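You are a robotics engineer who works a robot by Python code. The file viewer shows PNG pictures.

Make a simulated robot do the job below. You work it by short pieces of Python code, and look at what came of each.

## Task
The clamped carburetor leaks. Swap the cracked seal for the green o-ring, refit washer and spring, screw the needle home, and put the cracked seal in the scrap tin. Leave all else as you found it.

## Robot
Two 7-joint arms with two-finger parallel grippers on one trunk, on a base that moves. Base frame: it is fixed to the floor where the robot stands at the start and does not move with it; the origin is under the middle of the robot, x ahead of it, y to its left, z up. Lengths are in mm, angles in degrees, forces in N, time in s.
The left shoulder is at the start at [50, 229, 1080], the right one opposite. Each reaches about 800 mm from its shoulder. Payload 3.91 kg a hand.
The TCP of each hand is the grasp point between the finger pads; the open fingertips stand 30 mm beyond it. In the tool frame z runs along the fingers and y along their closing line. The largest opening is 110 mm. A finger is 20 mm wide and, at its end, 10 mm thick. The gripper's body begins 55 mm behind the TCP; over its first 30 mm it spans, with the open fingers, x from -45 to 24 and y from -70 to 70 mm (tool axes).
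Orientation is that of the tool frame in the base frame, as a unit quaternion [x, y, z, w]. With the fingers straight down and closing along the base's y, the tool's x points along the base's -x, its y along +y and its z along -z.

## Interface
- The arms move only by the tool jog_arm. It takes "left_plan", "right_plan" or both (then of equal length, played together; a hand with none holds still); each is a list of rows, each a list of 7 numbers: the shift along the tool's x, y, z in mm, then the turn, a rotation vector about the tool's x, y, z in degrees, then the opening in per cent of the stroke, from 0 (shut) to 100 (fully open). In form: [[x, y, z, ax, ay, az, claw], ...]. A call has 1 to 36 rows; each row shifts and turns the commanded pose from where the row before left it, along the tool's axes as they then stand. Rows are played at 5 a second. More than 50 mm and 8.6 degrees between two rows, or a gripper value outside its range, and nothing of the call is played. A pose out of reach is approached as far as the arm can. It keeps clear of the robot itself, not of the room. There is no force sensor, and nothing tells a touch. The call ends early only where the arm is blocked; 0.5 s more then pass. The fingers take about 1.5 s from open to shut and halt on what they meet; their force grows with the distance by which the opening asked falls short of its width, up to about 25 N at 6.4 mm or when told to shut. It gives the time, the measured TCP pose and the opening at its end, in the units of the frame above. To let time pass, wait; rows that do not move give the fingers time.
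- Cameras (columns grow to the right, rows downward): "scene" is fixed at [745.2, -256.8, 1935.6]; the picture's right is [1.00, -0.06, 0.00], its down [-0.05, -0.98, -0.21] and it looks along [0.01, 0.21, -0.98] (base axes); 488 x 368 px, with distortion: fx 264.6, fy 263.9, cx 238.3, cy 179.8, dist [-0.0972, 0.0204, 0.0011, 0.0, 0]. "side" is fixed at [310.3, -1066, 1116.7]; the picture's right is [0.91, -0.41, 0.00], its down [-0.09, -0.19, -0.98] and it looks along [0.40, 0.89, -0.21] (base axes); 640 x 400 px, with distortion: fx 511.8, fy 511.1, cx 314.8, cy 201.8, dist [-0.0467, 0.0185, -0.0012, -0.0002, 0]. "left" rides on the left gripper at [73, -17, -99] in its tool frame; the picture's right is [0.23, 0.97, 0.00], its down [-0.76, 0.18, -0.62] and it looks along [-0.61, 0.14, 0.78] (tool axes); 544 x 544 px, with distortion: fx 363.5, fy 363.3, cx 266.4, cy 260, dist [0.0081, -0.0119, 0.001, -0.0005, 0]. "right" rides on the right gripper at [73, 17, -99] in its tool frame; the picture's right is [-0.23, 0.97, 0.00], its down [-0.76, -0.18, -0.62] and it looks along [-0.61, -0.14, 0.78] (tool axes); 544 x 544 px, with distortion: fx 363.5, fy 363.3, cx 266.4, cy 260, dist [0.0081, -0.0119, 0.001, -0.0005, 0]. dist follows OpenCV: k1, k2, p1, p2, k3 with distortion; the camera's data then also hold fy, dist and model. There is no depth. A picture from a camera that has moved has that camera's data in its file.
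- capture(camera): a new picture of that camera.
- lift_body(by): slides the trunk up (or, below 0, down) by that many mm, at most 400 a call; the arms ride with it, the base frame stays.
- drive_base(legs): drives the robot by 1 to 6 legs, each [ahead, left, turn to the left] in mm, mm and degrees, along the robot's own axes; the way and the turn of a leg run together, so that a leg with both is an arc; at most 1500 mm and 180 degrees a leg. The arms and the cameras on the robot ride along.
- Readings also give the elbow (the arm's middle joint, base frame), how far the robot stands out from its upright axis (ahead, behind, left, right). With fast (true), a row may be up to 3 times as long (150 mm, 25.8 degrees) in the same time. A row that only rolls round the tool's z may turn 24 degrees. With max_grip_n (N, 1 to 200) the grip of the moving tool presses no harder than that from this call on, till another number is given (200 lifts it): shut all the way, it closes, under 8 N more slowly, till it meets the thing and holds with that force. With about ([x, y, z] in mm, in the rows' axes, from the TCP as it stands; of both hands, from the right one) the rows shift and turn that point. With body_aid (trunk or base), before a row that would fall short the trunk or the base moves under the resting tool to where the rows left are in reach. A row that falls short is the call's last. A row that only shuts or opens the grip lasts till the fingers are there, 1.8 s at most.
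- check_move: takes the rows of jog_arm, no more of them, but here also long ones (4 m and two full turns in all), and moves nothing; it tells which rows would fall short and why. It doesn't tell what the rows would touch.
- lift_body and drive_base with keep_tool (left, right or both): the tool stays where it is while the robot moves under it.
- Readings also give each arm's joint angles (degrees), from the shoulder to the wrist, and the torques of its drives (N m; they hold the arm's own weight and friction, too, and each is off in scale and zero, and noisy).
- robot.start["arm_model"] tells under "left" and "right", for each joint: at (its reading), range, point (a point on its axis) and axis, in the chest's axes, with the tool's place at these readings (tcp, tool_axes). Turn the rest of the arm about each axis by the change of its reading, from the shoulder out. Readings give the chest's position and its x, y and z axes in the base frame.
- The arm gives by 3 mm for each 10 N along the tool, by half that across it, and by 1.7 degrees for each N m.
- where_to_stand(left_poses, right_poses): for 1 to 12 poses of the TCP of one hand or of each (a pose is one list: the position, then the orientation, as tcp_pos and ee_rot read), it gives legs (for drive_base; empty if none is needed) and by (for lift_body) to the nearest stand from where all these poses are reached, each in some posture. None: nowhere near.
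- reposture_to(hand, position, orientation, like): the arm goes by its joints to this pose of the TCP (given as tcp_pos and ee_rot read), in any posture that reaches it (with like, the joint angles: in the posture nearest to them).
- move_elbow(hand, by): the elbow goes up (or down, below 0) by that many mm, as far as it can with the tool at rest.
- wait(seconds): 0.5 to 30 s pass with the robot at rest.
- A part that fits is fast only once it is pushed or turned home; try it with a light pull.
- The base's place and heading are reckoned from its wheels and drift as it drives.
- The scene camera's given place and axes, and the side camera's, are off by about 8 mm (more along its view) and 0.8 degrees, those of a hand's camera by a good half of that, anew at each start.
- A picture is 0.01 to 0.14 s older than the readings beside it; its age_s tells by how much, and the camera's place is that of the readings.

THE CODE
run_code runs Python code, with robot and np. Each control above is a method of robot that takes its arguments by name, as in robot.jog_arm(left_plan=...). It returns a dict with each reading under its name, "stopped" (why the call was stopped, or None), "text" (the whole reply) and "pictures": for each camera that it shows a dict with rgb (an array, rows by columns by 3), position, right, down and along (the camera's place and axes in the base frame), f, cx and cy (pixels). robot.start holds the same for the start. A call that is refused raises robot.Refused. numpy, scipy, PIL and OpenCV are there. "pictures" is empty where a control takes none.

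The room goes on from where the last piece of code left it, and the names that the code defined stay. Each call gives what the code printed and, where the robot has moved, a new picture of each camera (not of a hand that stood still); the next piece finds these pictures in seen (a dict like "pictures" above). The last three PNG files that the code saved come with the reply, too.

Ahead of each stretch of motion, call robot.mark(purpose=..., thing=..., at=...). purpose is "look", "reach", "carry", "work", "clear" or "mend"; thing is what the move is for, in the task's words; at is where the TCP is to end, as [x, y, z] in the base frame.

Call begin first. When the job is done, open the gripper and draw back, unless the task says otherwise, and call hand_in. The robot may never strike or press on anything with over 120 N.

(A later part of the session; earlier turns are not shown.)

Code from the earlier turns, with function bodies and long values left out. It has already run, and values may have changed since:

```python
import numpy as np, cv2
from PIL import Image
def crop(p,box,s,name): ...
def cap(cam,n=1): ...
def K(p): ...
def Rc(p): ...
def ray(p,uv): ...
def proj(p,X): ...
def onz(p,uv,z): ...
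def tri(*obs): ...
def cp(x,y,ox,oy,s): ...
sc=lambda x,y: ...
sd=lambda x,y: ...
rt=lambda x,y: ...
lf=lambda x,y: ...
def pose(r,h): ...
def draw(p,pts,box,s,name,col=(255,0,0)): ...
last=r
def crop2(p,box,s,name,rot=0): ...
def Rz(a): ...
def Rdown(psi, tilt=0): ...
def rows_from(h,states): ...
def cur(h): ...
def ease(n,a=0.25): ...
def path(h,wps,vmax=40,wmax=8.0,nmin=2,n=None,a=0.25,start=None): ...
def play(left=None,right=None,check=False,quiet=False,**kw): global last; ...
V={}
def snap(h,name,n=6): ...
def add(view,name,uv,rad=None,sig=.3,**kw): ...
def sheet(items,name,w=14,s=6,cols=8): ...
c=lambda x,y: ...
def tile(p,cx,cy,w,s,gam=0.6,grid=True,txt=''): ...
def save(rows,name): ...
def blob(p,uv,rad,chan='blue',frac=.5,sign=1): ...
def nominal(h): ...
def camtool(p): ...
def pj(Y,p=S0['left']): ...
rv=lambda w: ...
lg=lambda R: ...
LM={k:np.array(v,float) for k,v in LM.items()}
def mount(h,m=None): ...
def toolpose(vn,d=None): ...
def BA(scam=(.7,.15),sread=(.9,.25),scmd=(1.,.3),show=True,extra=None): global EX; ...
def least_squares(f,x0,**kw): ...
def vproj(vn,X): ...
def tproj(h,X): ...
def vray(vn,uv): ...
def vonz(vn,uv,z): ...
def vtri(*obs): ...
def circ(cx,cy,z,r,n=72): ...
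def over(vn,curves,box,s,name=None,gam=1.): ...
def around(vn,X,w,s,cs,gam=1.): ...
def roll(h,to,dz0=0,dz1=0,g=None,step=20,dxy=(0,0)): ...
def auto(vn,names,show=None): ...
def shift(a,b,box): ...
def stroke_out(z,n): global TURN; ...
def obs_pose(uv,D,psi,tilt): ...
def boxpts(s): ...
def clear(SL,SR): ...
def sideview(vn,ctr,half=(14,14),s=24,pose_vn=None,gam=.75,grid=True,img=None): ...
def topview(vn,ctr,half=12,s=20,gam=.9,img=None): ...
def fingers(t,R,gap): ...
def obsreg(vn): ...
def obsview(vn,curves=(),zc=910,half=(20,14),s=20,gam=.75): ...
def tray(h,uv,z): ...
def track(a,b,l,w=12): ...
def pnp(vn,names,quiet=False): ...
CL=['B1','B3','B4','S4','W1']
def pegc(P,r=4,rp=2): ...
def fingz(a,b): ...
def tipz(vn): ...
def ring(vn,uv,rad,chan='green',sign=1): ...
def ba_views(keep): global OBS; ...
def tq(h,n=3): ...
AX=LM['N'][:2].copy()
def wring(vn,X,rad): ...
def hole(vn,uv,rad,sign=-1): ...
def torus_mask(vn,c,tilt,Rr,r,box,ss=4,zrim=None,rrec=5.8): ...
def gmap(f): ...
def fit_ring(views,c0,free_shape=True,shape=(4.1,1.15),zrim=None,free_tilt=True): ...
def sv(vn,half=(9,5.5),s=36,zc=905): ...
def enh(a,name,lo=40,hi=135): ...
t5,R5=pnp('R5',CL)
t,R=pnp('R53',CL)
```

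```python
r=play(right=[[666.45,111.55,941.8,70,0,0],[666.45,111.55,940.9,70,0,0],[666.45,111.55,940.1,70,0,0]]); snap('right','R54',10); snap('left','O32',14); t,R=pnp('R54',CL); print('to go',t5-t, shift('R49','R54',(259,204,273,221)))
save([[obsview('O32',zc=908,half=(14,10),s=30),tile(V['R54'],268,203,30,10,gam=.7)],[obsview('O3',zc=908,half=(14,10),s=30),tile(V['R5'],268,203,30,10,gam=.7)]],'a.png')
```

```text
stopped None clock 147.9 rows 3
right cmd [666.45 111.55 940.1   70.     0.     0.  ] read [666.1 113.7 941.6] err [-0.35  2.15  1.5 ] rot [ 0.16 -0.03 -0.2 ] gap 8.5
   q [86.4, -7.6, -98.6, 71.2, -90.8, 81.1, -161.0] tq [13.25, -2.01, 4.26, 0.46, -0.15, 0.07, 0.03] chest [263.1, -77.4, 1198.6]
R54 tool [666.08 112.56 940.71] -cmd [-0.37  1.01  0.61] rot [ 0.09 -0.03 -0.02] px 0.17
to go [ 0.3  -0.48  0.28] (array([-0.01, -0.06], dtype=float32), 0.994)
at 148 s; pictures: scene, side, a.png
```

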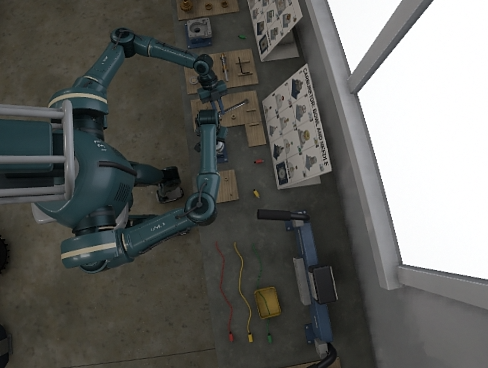

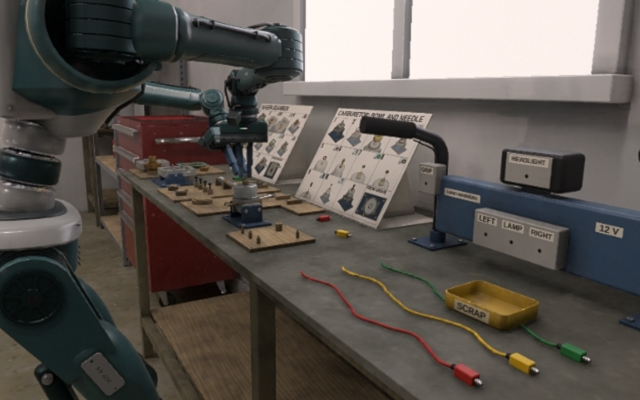

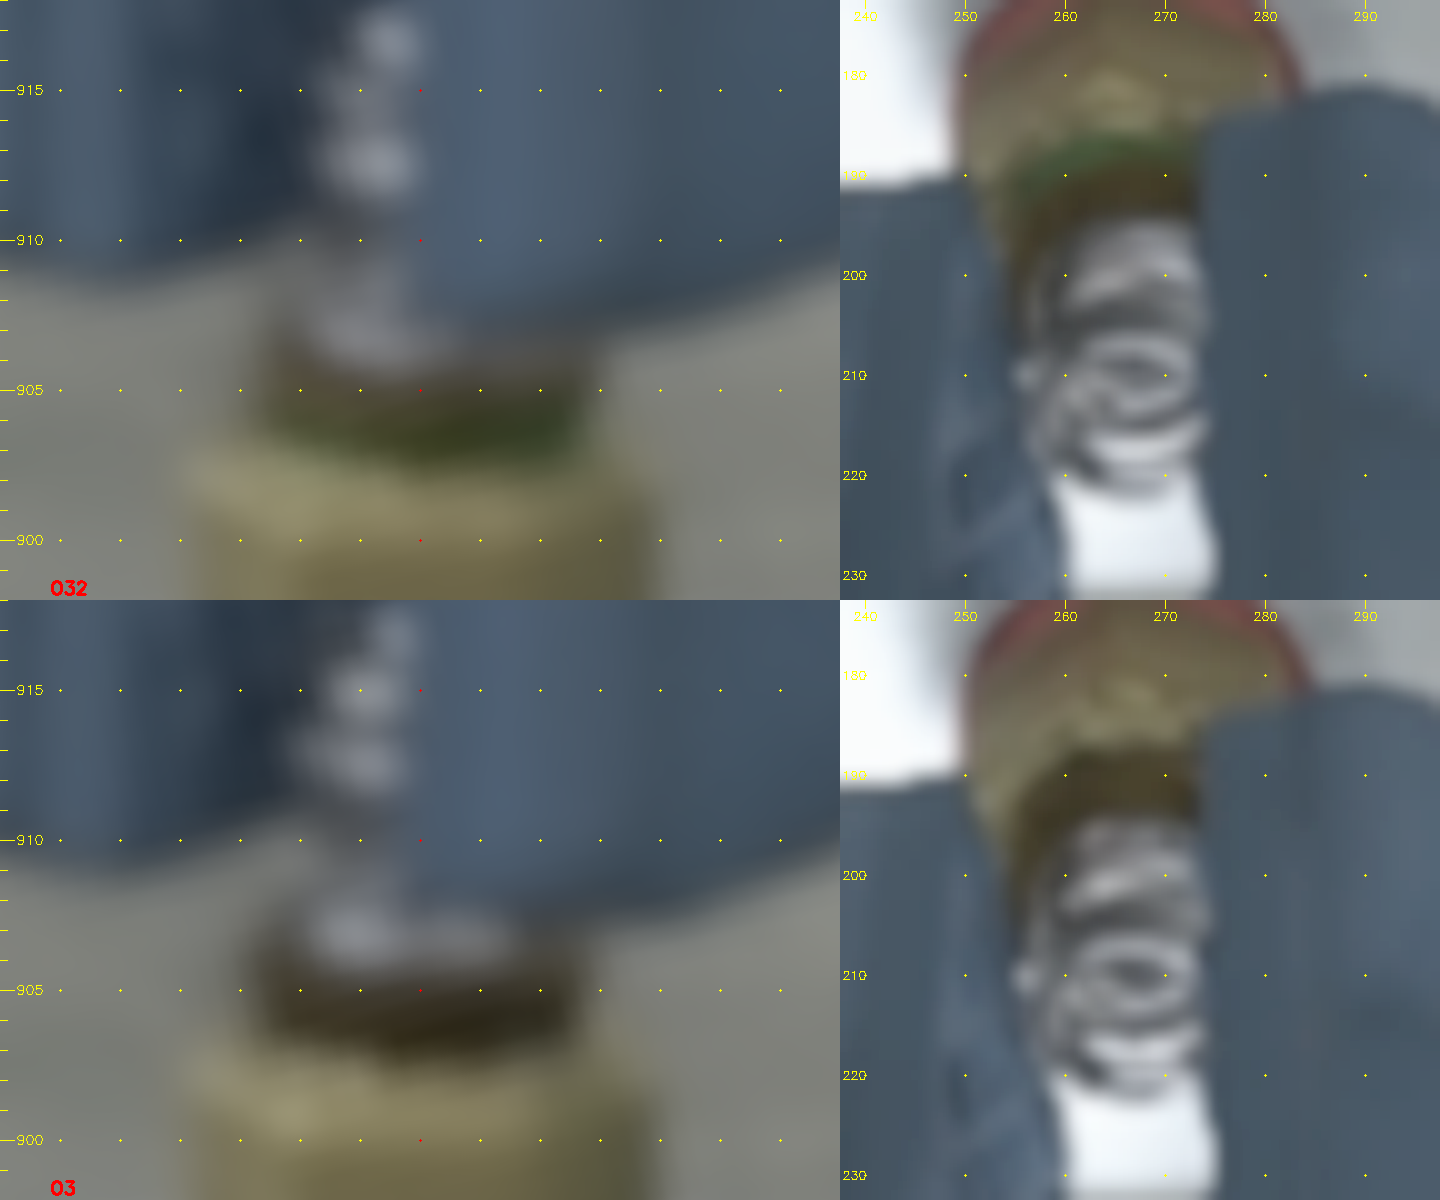

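```python
robot.mark(purpose="clear",thing="spring",at=[666.4,111.6,960])
s=cur('right')+[0,0,.9,0,0,0]; b=s.copy(); b[5]=16
r=play(right=[s,b]); snap('right','R55',12); snap('left','O33',16); t,R=pnp('R55',CL)
cs_=[circ(AX[0],AX[1],917.6,4.15),circ(AX[0],AX[1],906.8,5.9)]
save([[obsview('O33',zc=910,half=(14,10),s=30),around('R55',[AX[0],AX[1],909],30,10,cs_,.7)],[obsview('O2',zc=910,half=(14,10),s=30),around('R4',[AX[0],AX[1],909],30,10,cs_,.7)]],'a.png')
```

```text
stopped None clock 148.6 rows 2
right cmd [666.45 111.55 941.    70.     0.    16.  ] read [666.7 113.5 940.4] err [ 0.25  1.95 -0.6 ] rot [ 0.13 -0.19 -0.2 ] gap 17.1
   q [86.4, -7.6, -98.7, 71.2, -90.9, 81.0, -161.0] tq [14.82, -0.66, 5.1, 0.71, -0.05, 0.19, 0.04] chest [263.2, -77.3, 1198.5]
R55 tool [665.98 112.64 939.67] -cmd [-0.47  1.09 -1.33] rot [ 0.11 -0.08 -0.03] px 0.15
at 149 s; pictures: scene, right, side, a.png
```

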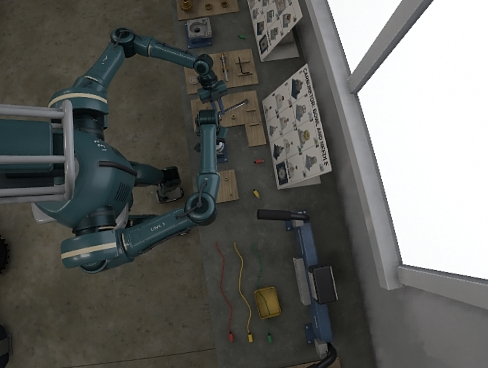

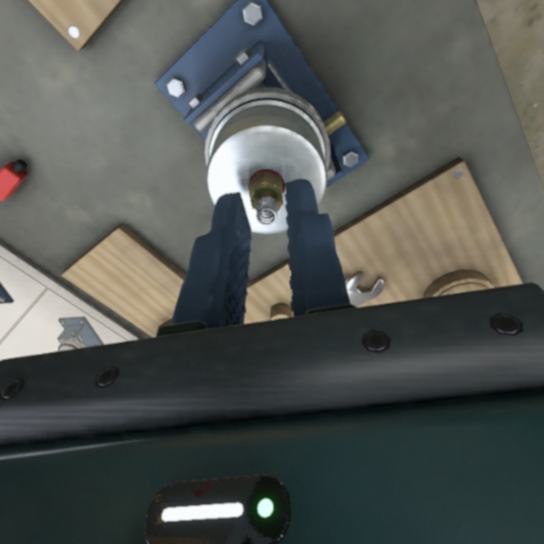

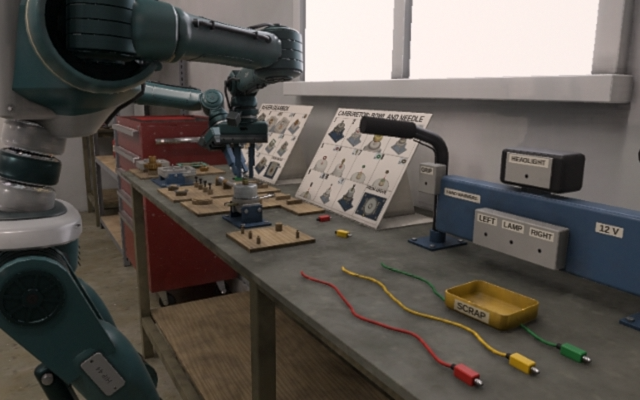

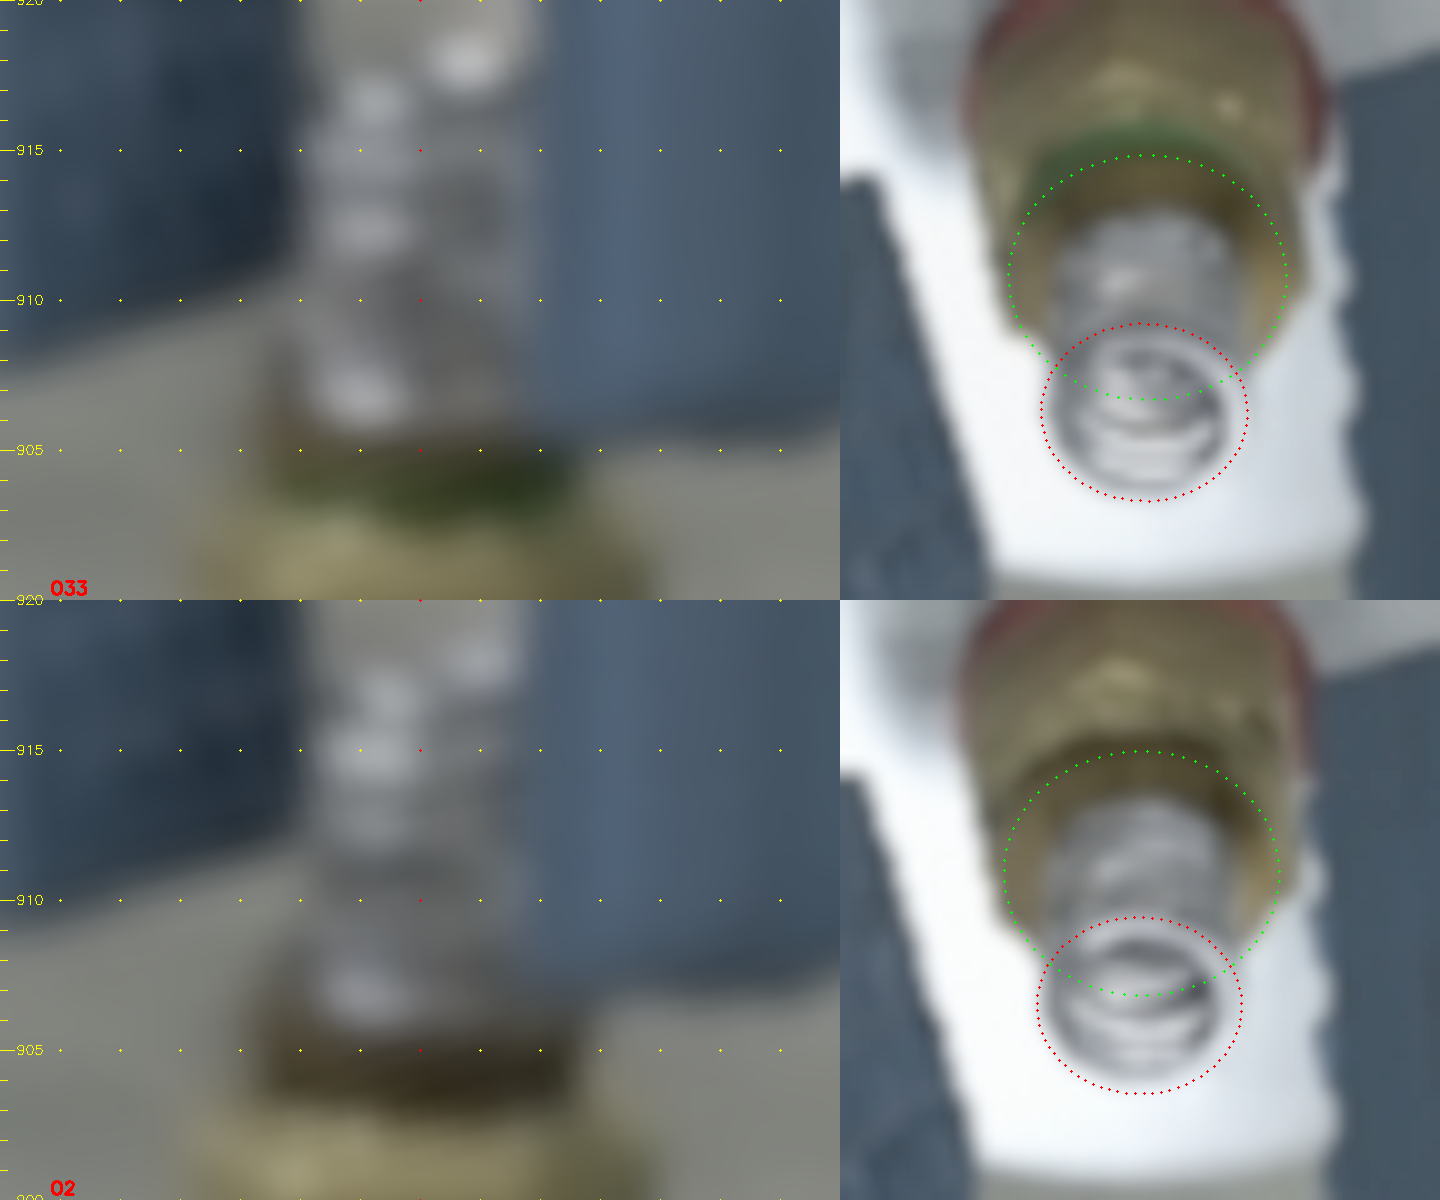

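```python
def obs_pose_h(h,uv,D,psi,tilt,T):
    p=V['R1']; x=cv2.undistortPoints(np.array([[uv]],float),K(p),np.array(p['dist'],float))[0,0]
    tc,M=mount(h); d=M.T@np.array([x[0],x[1],1]); d/=np.linalg.norm(d); R=Rdown(psi,tilt); t=T-R@(tc+D*d); w=-R@d
    print('tcp',t,'cam',t+R@tc,'azim',np.degrees(np.arctan2(w[1],w[0])).round(),'elev',np.degrees(np.arcsin(w[2])).round())
    return np.r_[t,psi,tilt,16]
T=np.array([AX[0],AX[1],912.])
for uv,D,psi,tilt in [((385,255),300,55,30),((385,255),285,55,30),((385,250),290,45,32)]:
    W=obs_pose_h('right',uv,D,psi,tilt,T)
    sw=[np.array([666,112,z,a,0,14]) for z in (947,975) for a in range(-225,110,10)]
    print('  clearance',clear(sw,[W]*len(sw)).min())
LC=['B2','B3','B4','S1','K2']
for v in ['L15','L17','L18','L19']:
    names=['B3','B4','K2'] if v in('L15','L17') else LC
    pnp(v,names)
```

```text
tcp [629.74 -58.84 962.21] cam [ 547.71 -144.25 1014.38] azim -115.0 elev 20.0
  clearance 28.0
tcp [635.65 -46.04 957.09] cam [ 553.62 -131.45 1009.26] azim -115.0 elev 20.0
  clearance 14.0
tcp [606.3  -42.85 957.  ] cam [ 509.45 -113.95 1005.06] azim -125.0 elev 19.0
  clearance 21.0
L15 tool [665.94 111.96 951.1 ] -cmd [-0.06 -0.14 -1.2 ] rot [ 0.05  0.04 -0.55] px 0.15
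L17 tool [666.12 112.25 952.32] -cmd [ 0.12  0.15 -0.38] rot [-0.05  0.17 -0.65] px 0.19
L18 tool [665.59 112.63 972.53] -cmd [-0.41  0.53  0.53] rot [-0.09  0.13 -0.27] px 0.09
L19 tool [ 666.22  112.01 1001.89] -cmd [ 0.22 -0.09 -0.11] rot [-0.1   0.15 -0.29] px 0.08
at 149 s; pictures: none, as the robot has not moved
```

```python
import io,contextlib
sw=[np.array([666,112,z,a,0,14]) for z in (947,975) for a in range(-225,110,15)]; SW=np.vstack([boxpts(a) for a in sw])
from scipy.spatial import cKDTree; tree=cKDTree(SW); out=[]
for uv in [(385,255),(390,285),(380,230)]:
    for D in (295,310,325):
        for psi in (45,55,65):
            for tilt in (25,32,38):
                with contextlib.redirect_stdout(io.StringIO()): W=obs_pose_h('right',uv,D,psi,tilt,T)
                out.append((round(tree.query(boxpts(W))[0].min()),uv,D,W.round(1)))
for o in sorted(out,key=lambda o:(o[2],-o[0])):
    if o[0]>=38 and o[2]<325: print(o)
```

```text
(56, (390, 285), 295, array([596.5, -52.4, 915.4,  45. ,  38. ,  16. ]))
(56, (390, 285), 295, array([626. , -62. , 915.4,  55. ,  38. ,  16. ]))
(56, (390, 285), 295, array([656.8, -66.3, 915.4,  65. ,  38. ,  16. ]))
(41, (385, 255), 295, array([599.7, -49.8, 938.3,  45. ,  38. ,  16. ]))
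(41, (385, 255), 295, array([658.9, -62.7, 938.3,  65. ,  38. ,  16. ]))
(40, (385, 255), 295, array([628.7, -58.9, 938.3,  55. ,  38. ,  16. ]))
(39, (390, 285), 295, array([597.4, -51.5, 932.6,  45. ,  32. ,  16. ]))
(39, (390, 285), 295, array([626.8, -61. , 932.6,  55. ,  32. ,  16. ]))
(39, (390, 285), 295, array([657.4, -65.1, 932.6,  65. ,  32. ,  16. ]))
(67, (390, 285), 310, array([587.9, -64.5, 917.4,  45. ,  38. ,  16. ]))
(67, (390, 285), 310, array([652.9, -80.6, 917.4,  65. ,  38. ,  16. ]))
(66, (390, 285), 310, array([619.7, -75.4, 917.4,  55. ,  38. ,  16. ]))
(54, (385, 255), 310, array([591.2, -61.8, 941.5,  45. ,  38. ,  16. ]))
(54, (385, 255), 310, array([655.1, -76.9, 941.5,  65. ,  38. ,  16. ]))
(53, (385, 255), 310, array([622.5, -72.1, 941.5,  55. ,  38. ,  16. ]))
(51, (390, 285), 310, array([589. , -63.4, 936.1,  45. ,  32. ,  16. ]))
(51, (390, 285), 310, array([653.5, -79.2, 936.1,  65. ,  32. ,  16. ]))
(50, (390, 285), 310, array([620.6, -74.2, 936.1,  55. ,  32. ,  16. ]))
(49, (380, 230), 310, array([656.7, -72.2, 961.5,  65. ,  38. ,  16. ]))
(48, (380, 230), 310, array([594.3, -57.9, 961.5,  45. ,  38. ,  16. ]))
(48, (380, 230), 310, array([624.9, -67.7, 961.5,  55. ,  38. ,  16. ]))
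(42, (385, 255), 310, array([656.8, -73.2, 959.7,  65. ,  32. ,  16. ]))
(41, (385, 255), 310, array([594.1, -58.9, 959.7,  45. ,  32. ,  16. ]))
(40, (385, 255), 310, array([624.8, -68.8, 959.7,  55. ,  32. ,  16. ]))
at 149 s; pictures: none, as the robot has not moved
```

```python
s=cur('right')
A=np.array([s+[0,0,z,0,0,0] for z in (3,9,16)])
SR=np.vstack([A,path('right',[[660,85,968,68,4,16],[628.7,-58.9,938.3,55,38,16]],start=A[-1],vmax=28,a=.2)])
SL=np.vstack([[cur('left')]*4,path('left',[[676,215,990,5,12,0],[667,120,1000,92,0,0],[666.0,112.1,990,105,0,0],[666.0,112.1,978,105,0,0]],a=.15)])
print(len(SL),len(SR))
n=max(len(SL),len(SR)); pad=lambda S:np.vstack([S]+[S[-1:]]*(n-len(S)))
print(clear(pad(SL),pad(SR)))
tip=np.array([a[:3]+Rdown(a[3],a[4])@[0,0,55] for a in SL]); print(np.c_[np.hypot(tip[:,0]-666,tip[:,1]-112),tip[:,2]].round()[::2].T)
play(left=SL,right=SR,check=True)
```

```text
31 12
[ 30.  31.  34.  42.  62.  81.  99. 116. 135. 159. 182. 189. 181. 172. 165. 161. 150. 132. 117. 107. 103. 103. 100.  93.  86.  82.  81.  79.  79.  73.  69.]
[[115. 115. 115. 117. 120. 119. 116. 110. 101.  85.  65.  43.  23.   8.   0.   0.]
 [878. 878. 879. 887. 902. 916. 927. 934. 938. 940. 942. 944. 945. 945. 937. 923.]]
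31 rows every row is in reach
at 149 s; pictures: scene, side
```

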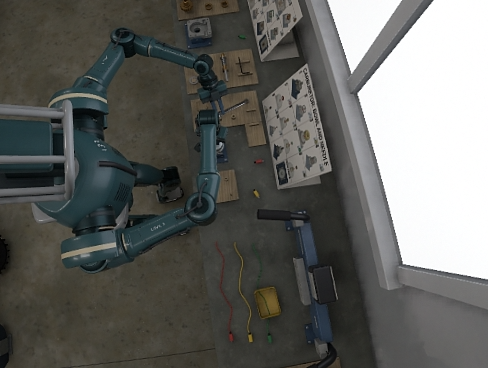

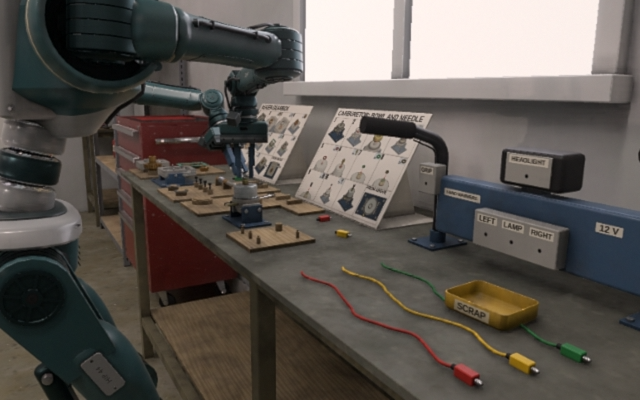

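```python
print(last['left_finger_gap'])
robot.mark(purpose="carry",thing="needle",at=[666,112,950])
r=play(left=SL,right=SR); snap('left','L21',10); snap('right','P1',14)
t,R=pnp('L21',LC)
draw(V['P1'],[vproj('P1',X) for X in LM.values()],(0,0,544,360),2.6,'b.png')
save([[tile(V['L18'],268,195,33,10,gam=.8),tile(V['L21'],268,195,33,10,gam=.8)]],'a.png')
```

```text
14.5
stopped None clock 155.2 rows 31
left cmd [666.  112.1 978.  105.    0.    0. ] read [664.9 111.5 978.3] err [-1.1 -0.6  0.3] rot [ 0.23  0.11 -0.78] gap 14.5
   q [73.2, 34.5, -74.9, 106.8, 78.1, -99.1, 163.8] tq [12.74, 0.79, 5.74, 2.97, -0.15, 0.36, 0.06] chest [263.3, -77.3, 1198.2]
right cmd [628.7 -58.9 938.3  55.   38.   16. ] read [626.9 -57.7 936.7] err [-1.8  1.2 -1.6] rot [ 0.14 -0.06 -0.07] gap 17.1
   q [77.7, 41.9, -103.7, 133.7, -145.4, 58.7, -118.4] tq [11.57, -0.51, 4.6, 2.62, -0.45, -0.03, 0.04] chest [263.3, -77.3, 1198.2]
L21 tool [665.54 111.74 978.2 ] -cmd [-0.46 -0.36  0.2 ] rot [ 0.18  0.03 -0.81] px 0.1
at 155 s; pictures: scene, right, left, side, b.png, a.png
```

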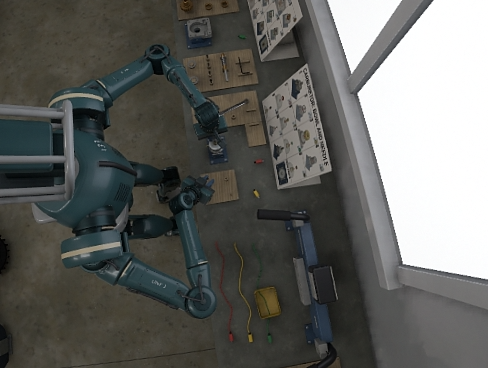

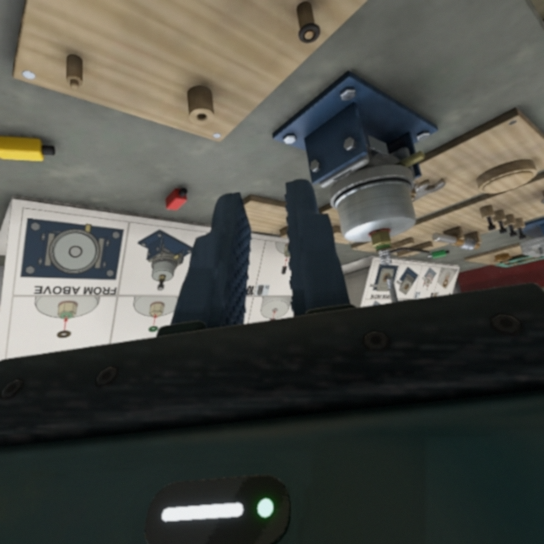

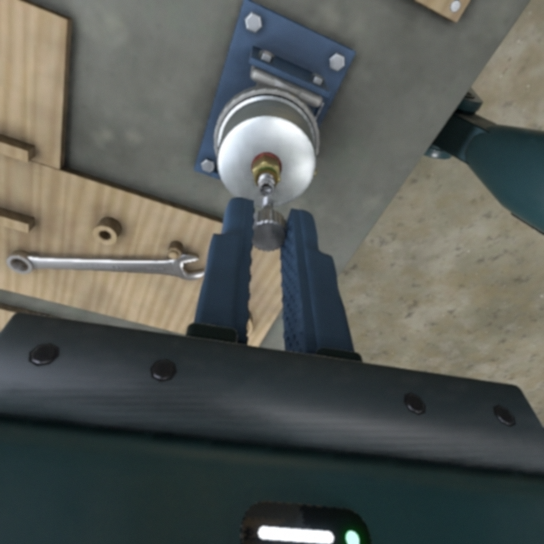

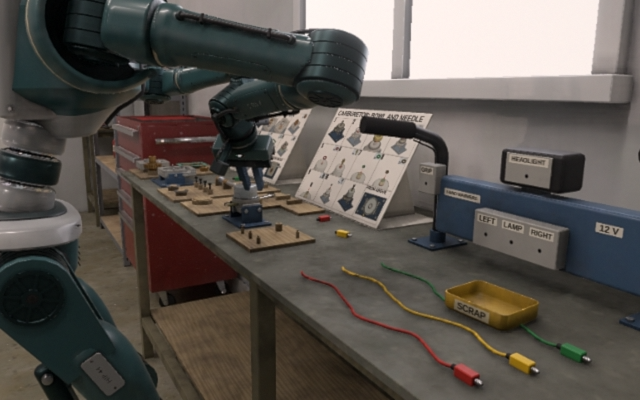

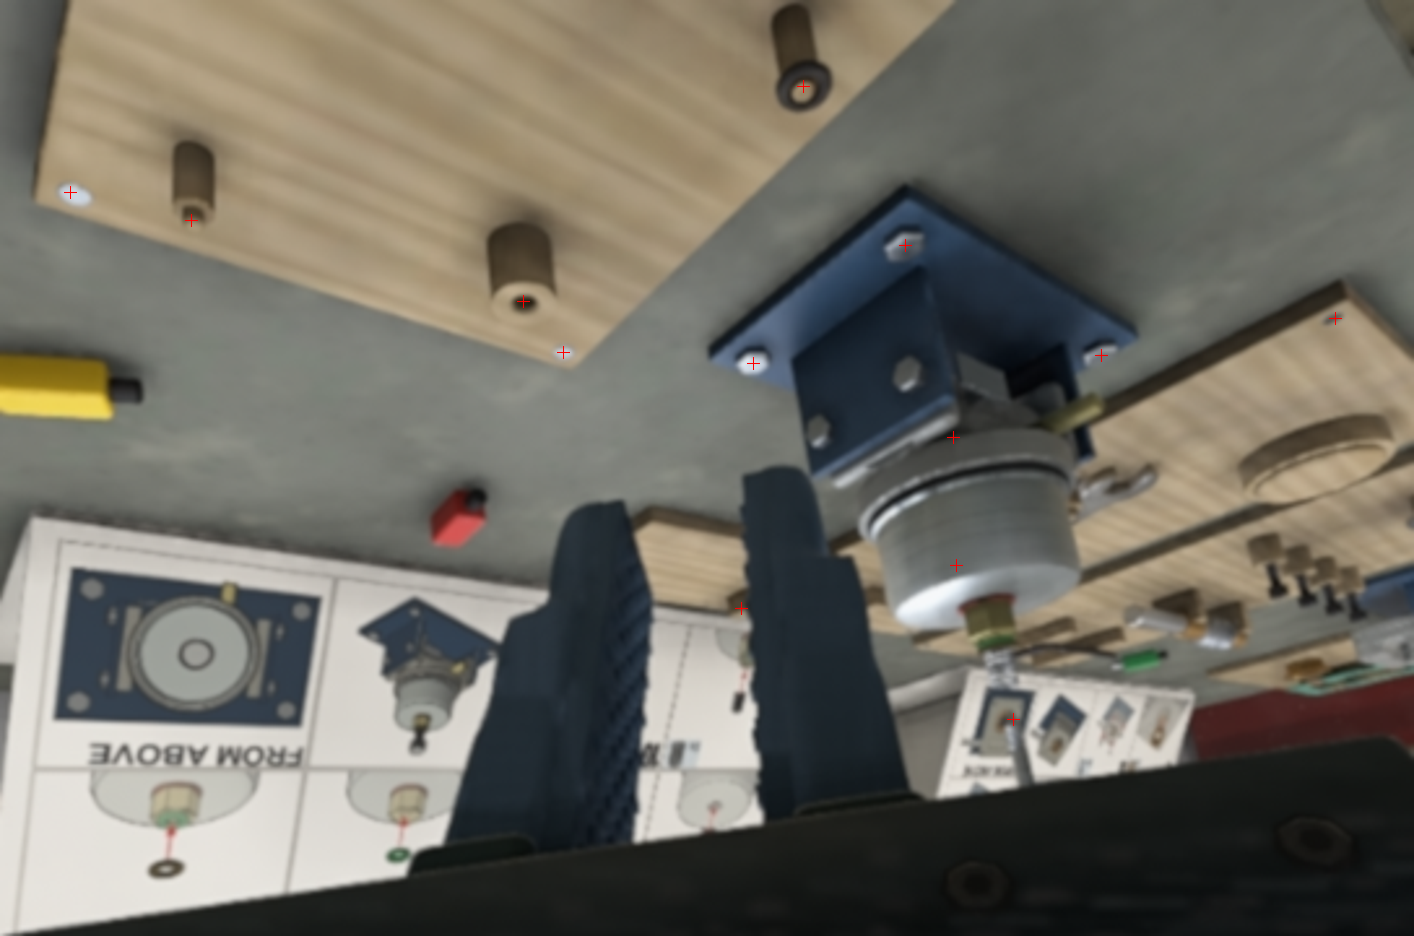

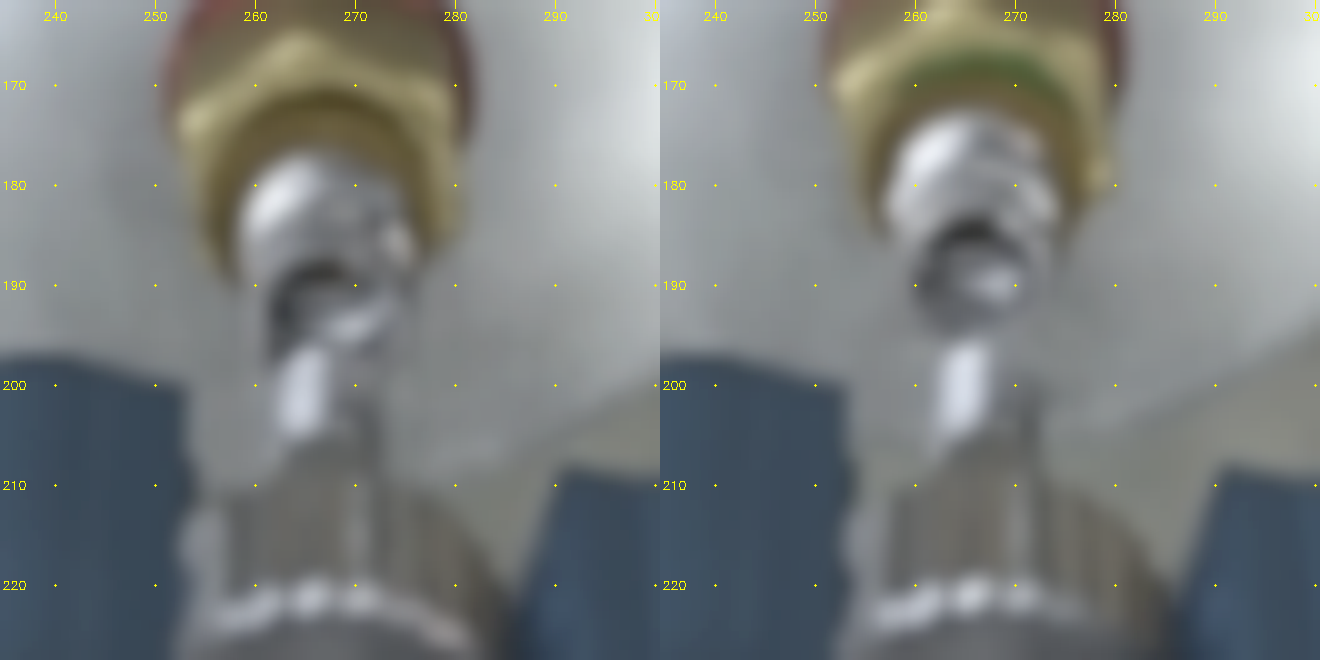

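```python
pnp('P1',['B3','B4','S3','S4','K'])
def pview(vn,zc=915,half=(14,20),s=22,gam=.85): return sideview(vn,[AX[0],AX[1],zc],half,s,pose_vn='P1',gam=gam)
t,R=toolpose('L21'); t17,R17=toolpose('L17')
for z in (30,50): print('bore in tool at L17',R17.T@(np.r_[AX,t17[2]-z]-t17))
ntool=R17.T@(np.r_[AX,t17[2]-50]-t17); tipw=t+R@ntool; print('tip',tipw,'axis',AX)
cs_=[circ(AX[0],AX[1],917.6,4.15),circ(AX[0],AX[1],917.6,2.9),circ(*tipw,2)]
save([[pview('P1'),around('L21',[AX[0],AX[1],917],22,20,cs_,.9)]],'a.png')
print('spring top L21',vonz('L21',(265.8,189.3),917.6),'L19',vonz('L19',(267.3,168.9),917.6),'R55',vonz('R55',(266.6,215),917.6))
```

```text
P1 tool [628.05 -58.51 937.38] -cmd [-0.65  0.39 -0.92] rot [ 0.06  0.05 -0.  ] px 1.36
bore in tool at L17 [ 0.47  0.15 30.  ]
bore in tool at L17 [ 0.47  0.09 50.  ]
tip [665.55 111.42 928.19] axis [666.   111.72]
spring top L21 [666.26 111.91 917.6 ] L19 [666.06 111.41 917.6 ] R55 [665.54 111.54 917.6 ]
at 155 s; pictures: a.png
```

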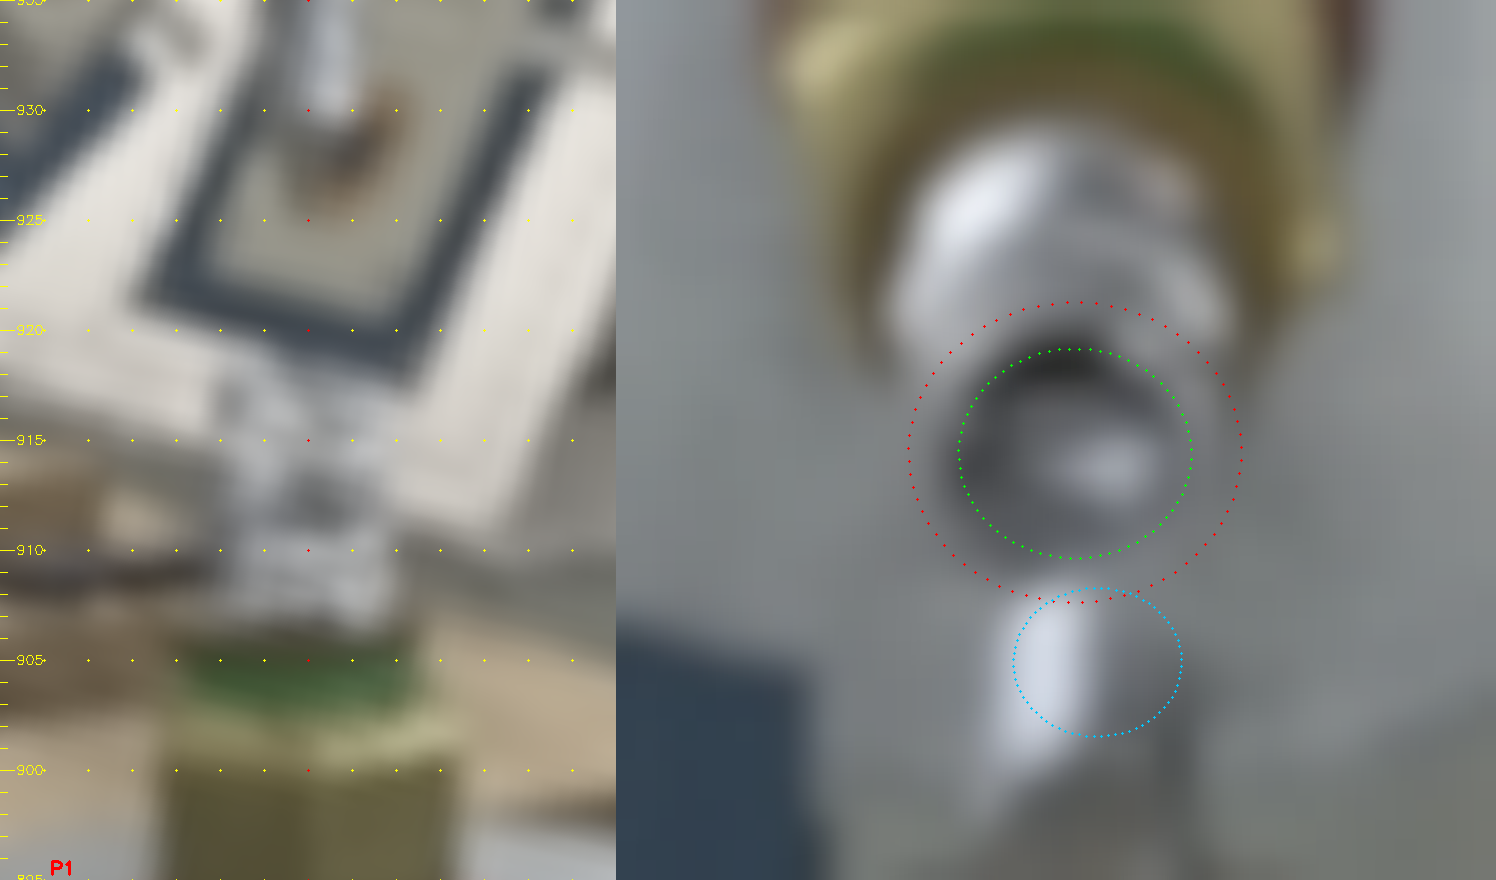

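```python
r=play(left=[[666.2,112.3,976.5,104.5,0,0],[666.3,112.4,974,104,0,0],[666.3,112.4,972,104,0,0],[666.3,112.4,971.3,104,0,0]])
snap('left','L22',10); snap('right','P2',12); t,R=pnp('L22',LC); tipw=t+R@ntool; print('tip',tipw)
cs_=[circ(AX[0],AX[1],917.6,4.15),circ(AX[0],AX[1],917.6,2.9),circ(*tipw,2.5)]
save([[pview('P2'),around('L22',[AX[0],AX[1],917],22,20,cs_,.9)]],'a.png')
```

```text
stopped None clock 156.2 rows 4
left cmd [666.3 112.4 971.3 104.    0.    0. ] read [665.5 113.3 972.1] err [-0.8  0.9  0.8] rot [ 0.16  0.02 -0.35] gap 14.5
   q [72.6, 34.7, -75.3, 106.6, 77.4, -98.4, 163.0] tq [12.59, -0.04, 5.72, 2.52, -0.1, 0.33, 0.11] chest [263.2, -77.3, 1198.2]
L22 tool [665.73 112.69 971.85] -cmd [-0.57  0.29  0.55] rot [ 0.14 -0.07 -0.39] px 0.36
tip [665.81 112.34 921.85]
at 156 s; pictures: scene, left, side, a.png
```

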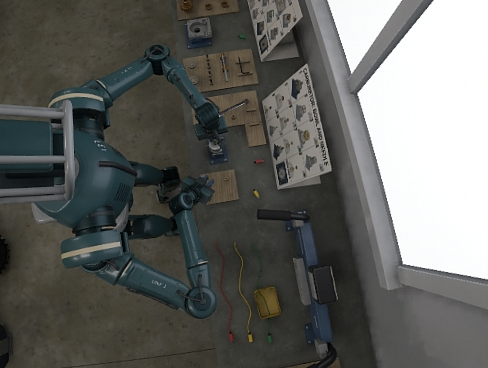

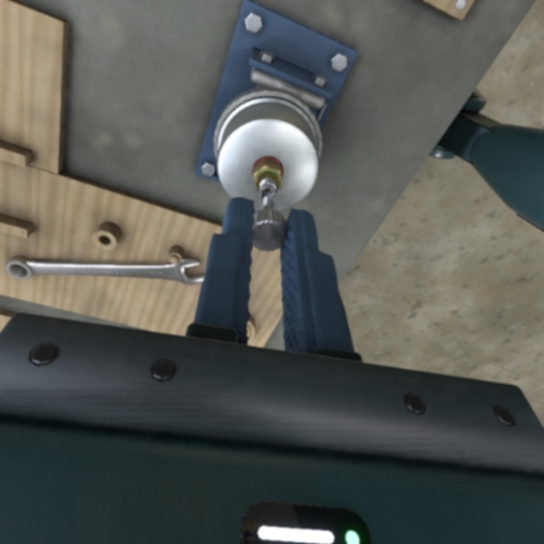

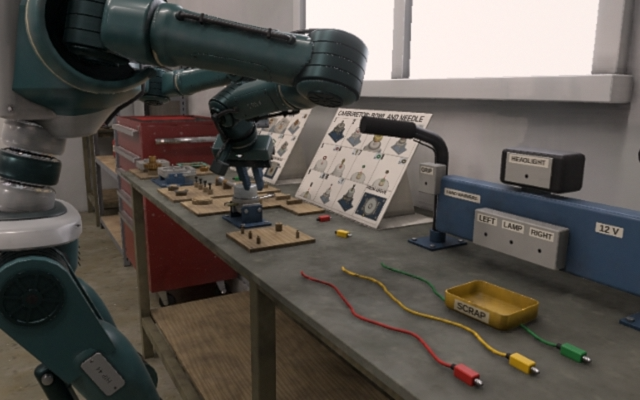

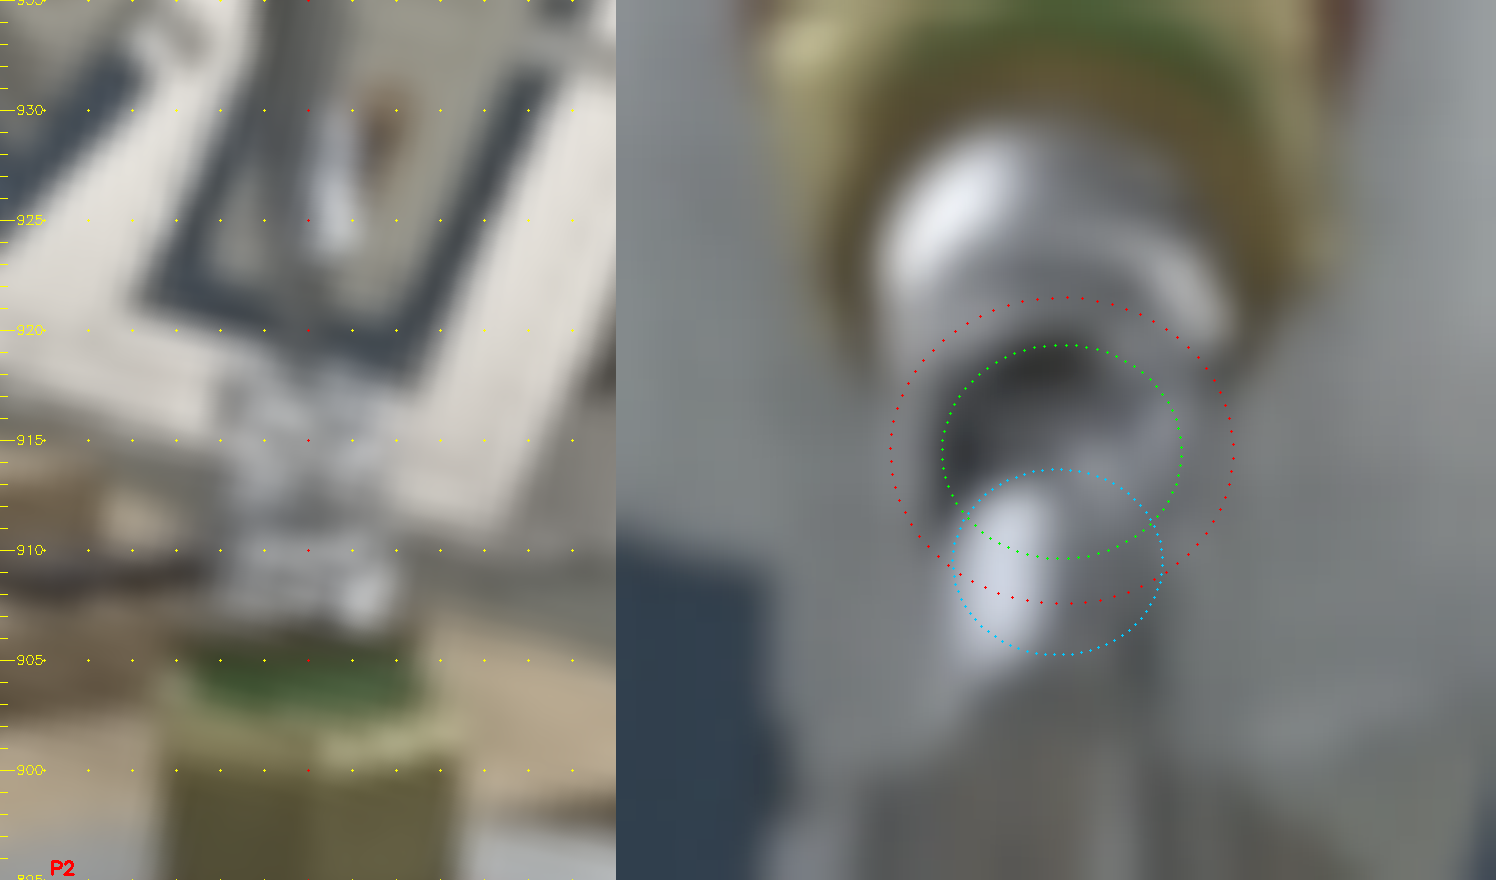

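```python
a=pview('P2'); print(a.shape)
Image.fromarray(a).save('a.png')
Image.fromarray(np.hstack([V['L22']['rgb'],V['P2']['rgb']])).save('b.png')
save([[tile(V['L22'],266,225,60,6),tile(V['L5'],266,225,60,6)]],'c.png')
```

```text
(880, 616, 3)
at 156 s; pictures: a.png, b.png, c.png
```

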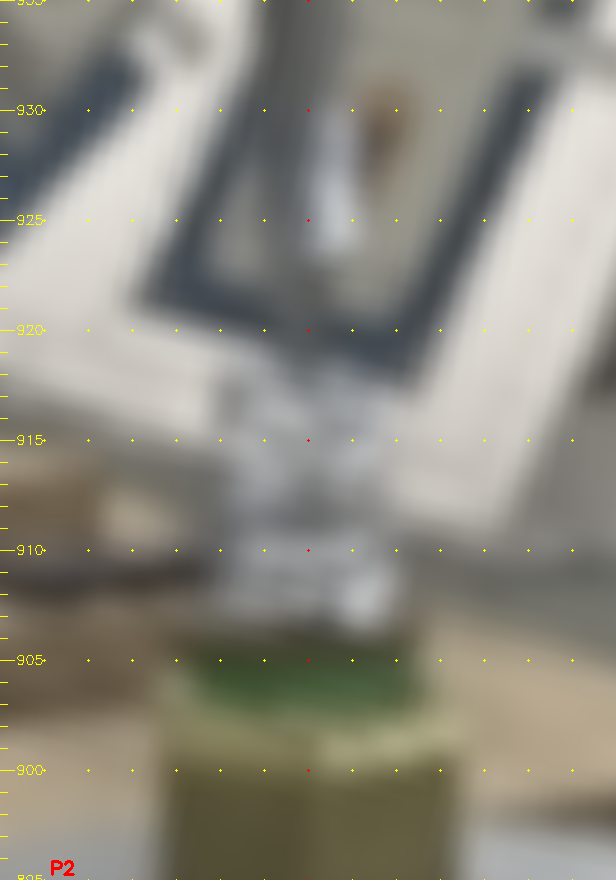

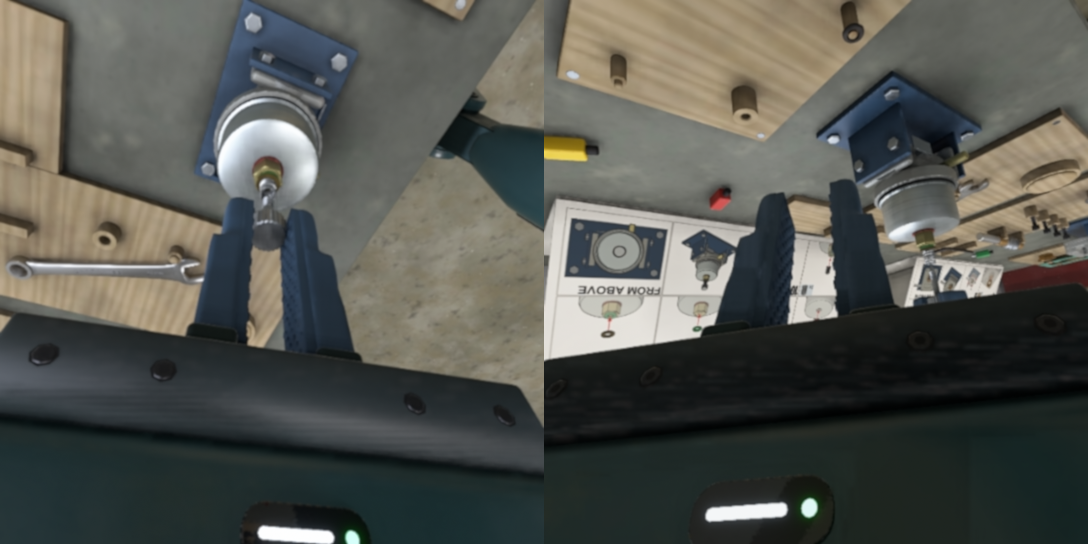

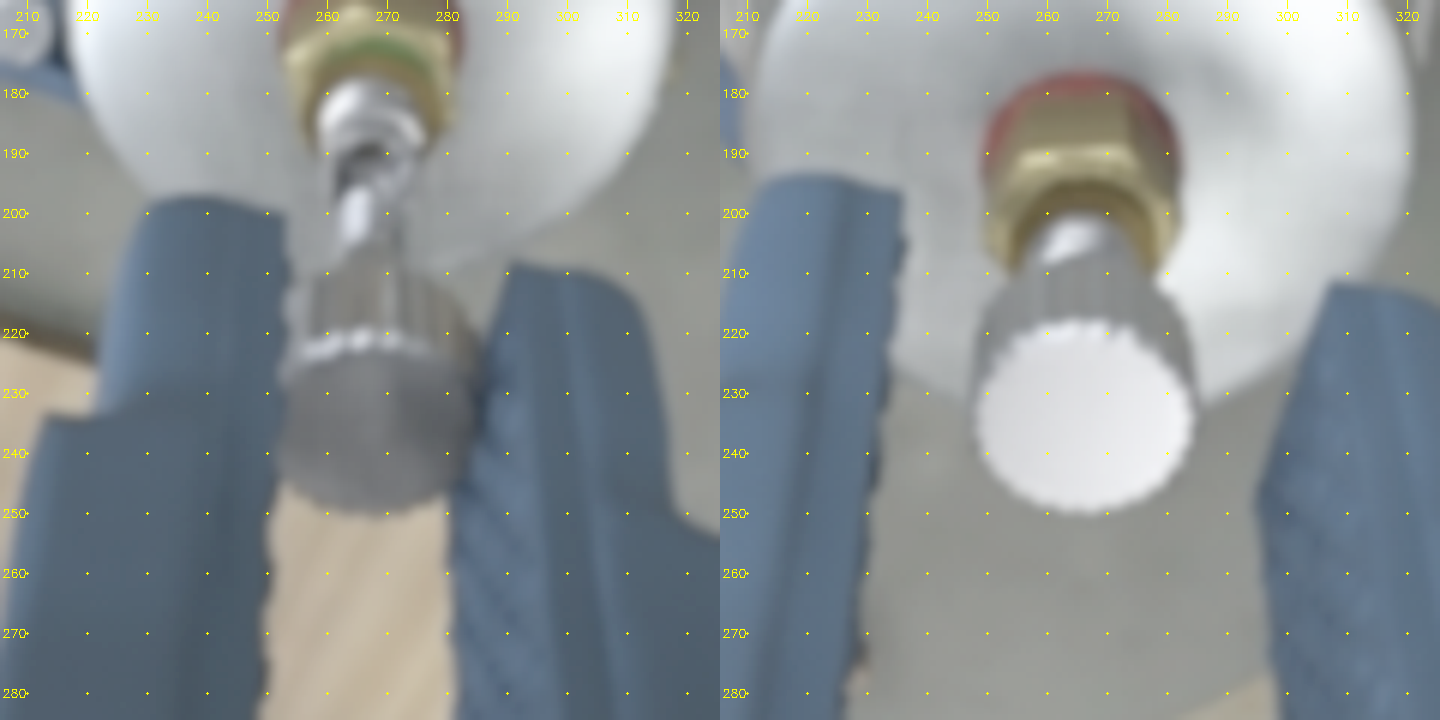

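```python
robot.mark(purpose='carry',thing='needle',at=[666.4,112.0,950.0])
S=path('left',[[666.45,112.0,969.8,104,0,0],[666.45,111.95,961.0,104.5,0,0]],vmax=2.0)
print(S.round(2))
r=play(left=S)
snap('left','L23'); snap('right','P3')
t,R=pnp('L23',LC); print('needle',t+R@ntool)
Image.fromarray(np.hstack([pview('P2'),pview('P3')])).save('a.png')
save([[tile(V['L22'],266,205,50,7),tile(V['L23'],266,205,50,7)]],'c.png')
```

```text
[[666.37 112.21 970.76 104.     0.     0.  ]
 [666.45 111.99 969.15 104.     0.     0.  ]
 [666.45 111.97 967.21 104.05   0.     0.  ]
 [666.45 111.96 965.25 104.15   0.     0.  ]
 [666.45 111.95 963.27 104.29   0.     0.  ]
 [666.45 111.95 961.58 104.44   0.     0.  ]
 [666.45 111.95 961.   104.5    0.     0.  ]]
stopped None clock 157.9 rows 7
left cmd [666.45 111.95 961.   104.5    0.     0.  ] read [665.2 112.1 963.5] err [-1.25  0.15  2.5 ] rot [ 0.34 -0.12 -0.94] gap 14.5
   q [71.5, 34.6, -75.9, 106.3, 76.2, -97.5, 162.8] tq [12.67, 0.14, 5.69, 2.58, -0.11, 0.32, 0.11] chest [263.2, -77.3, 1198.2]
L23 tool [665.87 111.87 961.68] -cmd [-0.58 -0.08  0.68] rot [ 0.21 -0.03 -0.86] px 0.16
needle [665.92 111.58 911.68]
at 158 s; pictures: scene, left, side, a.png, c.png
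```

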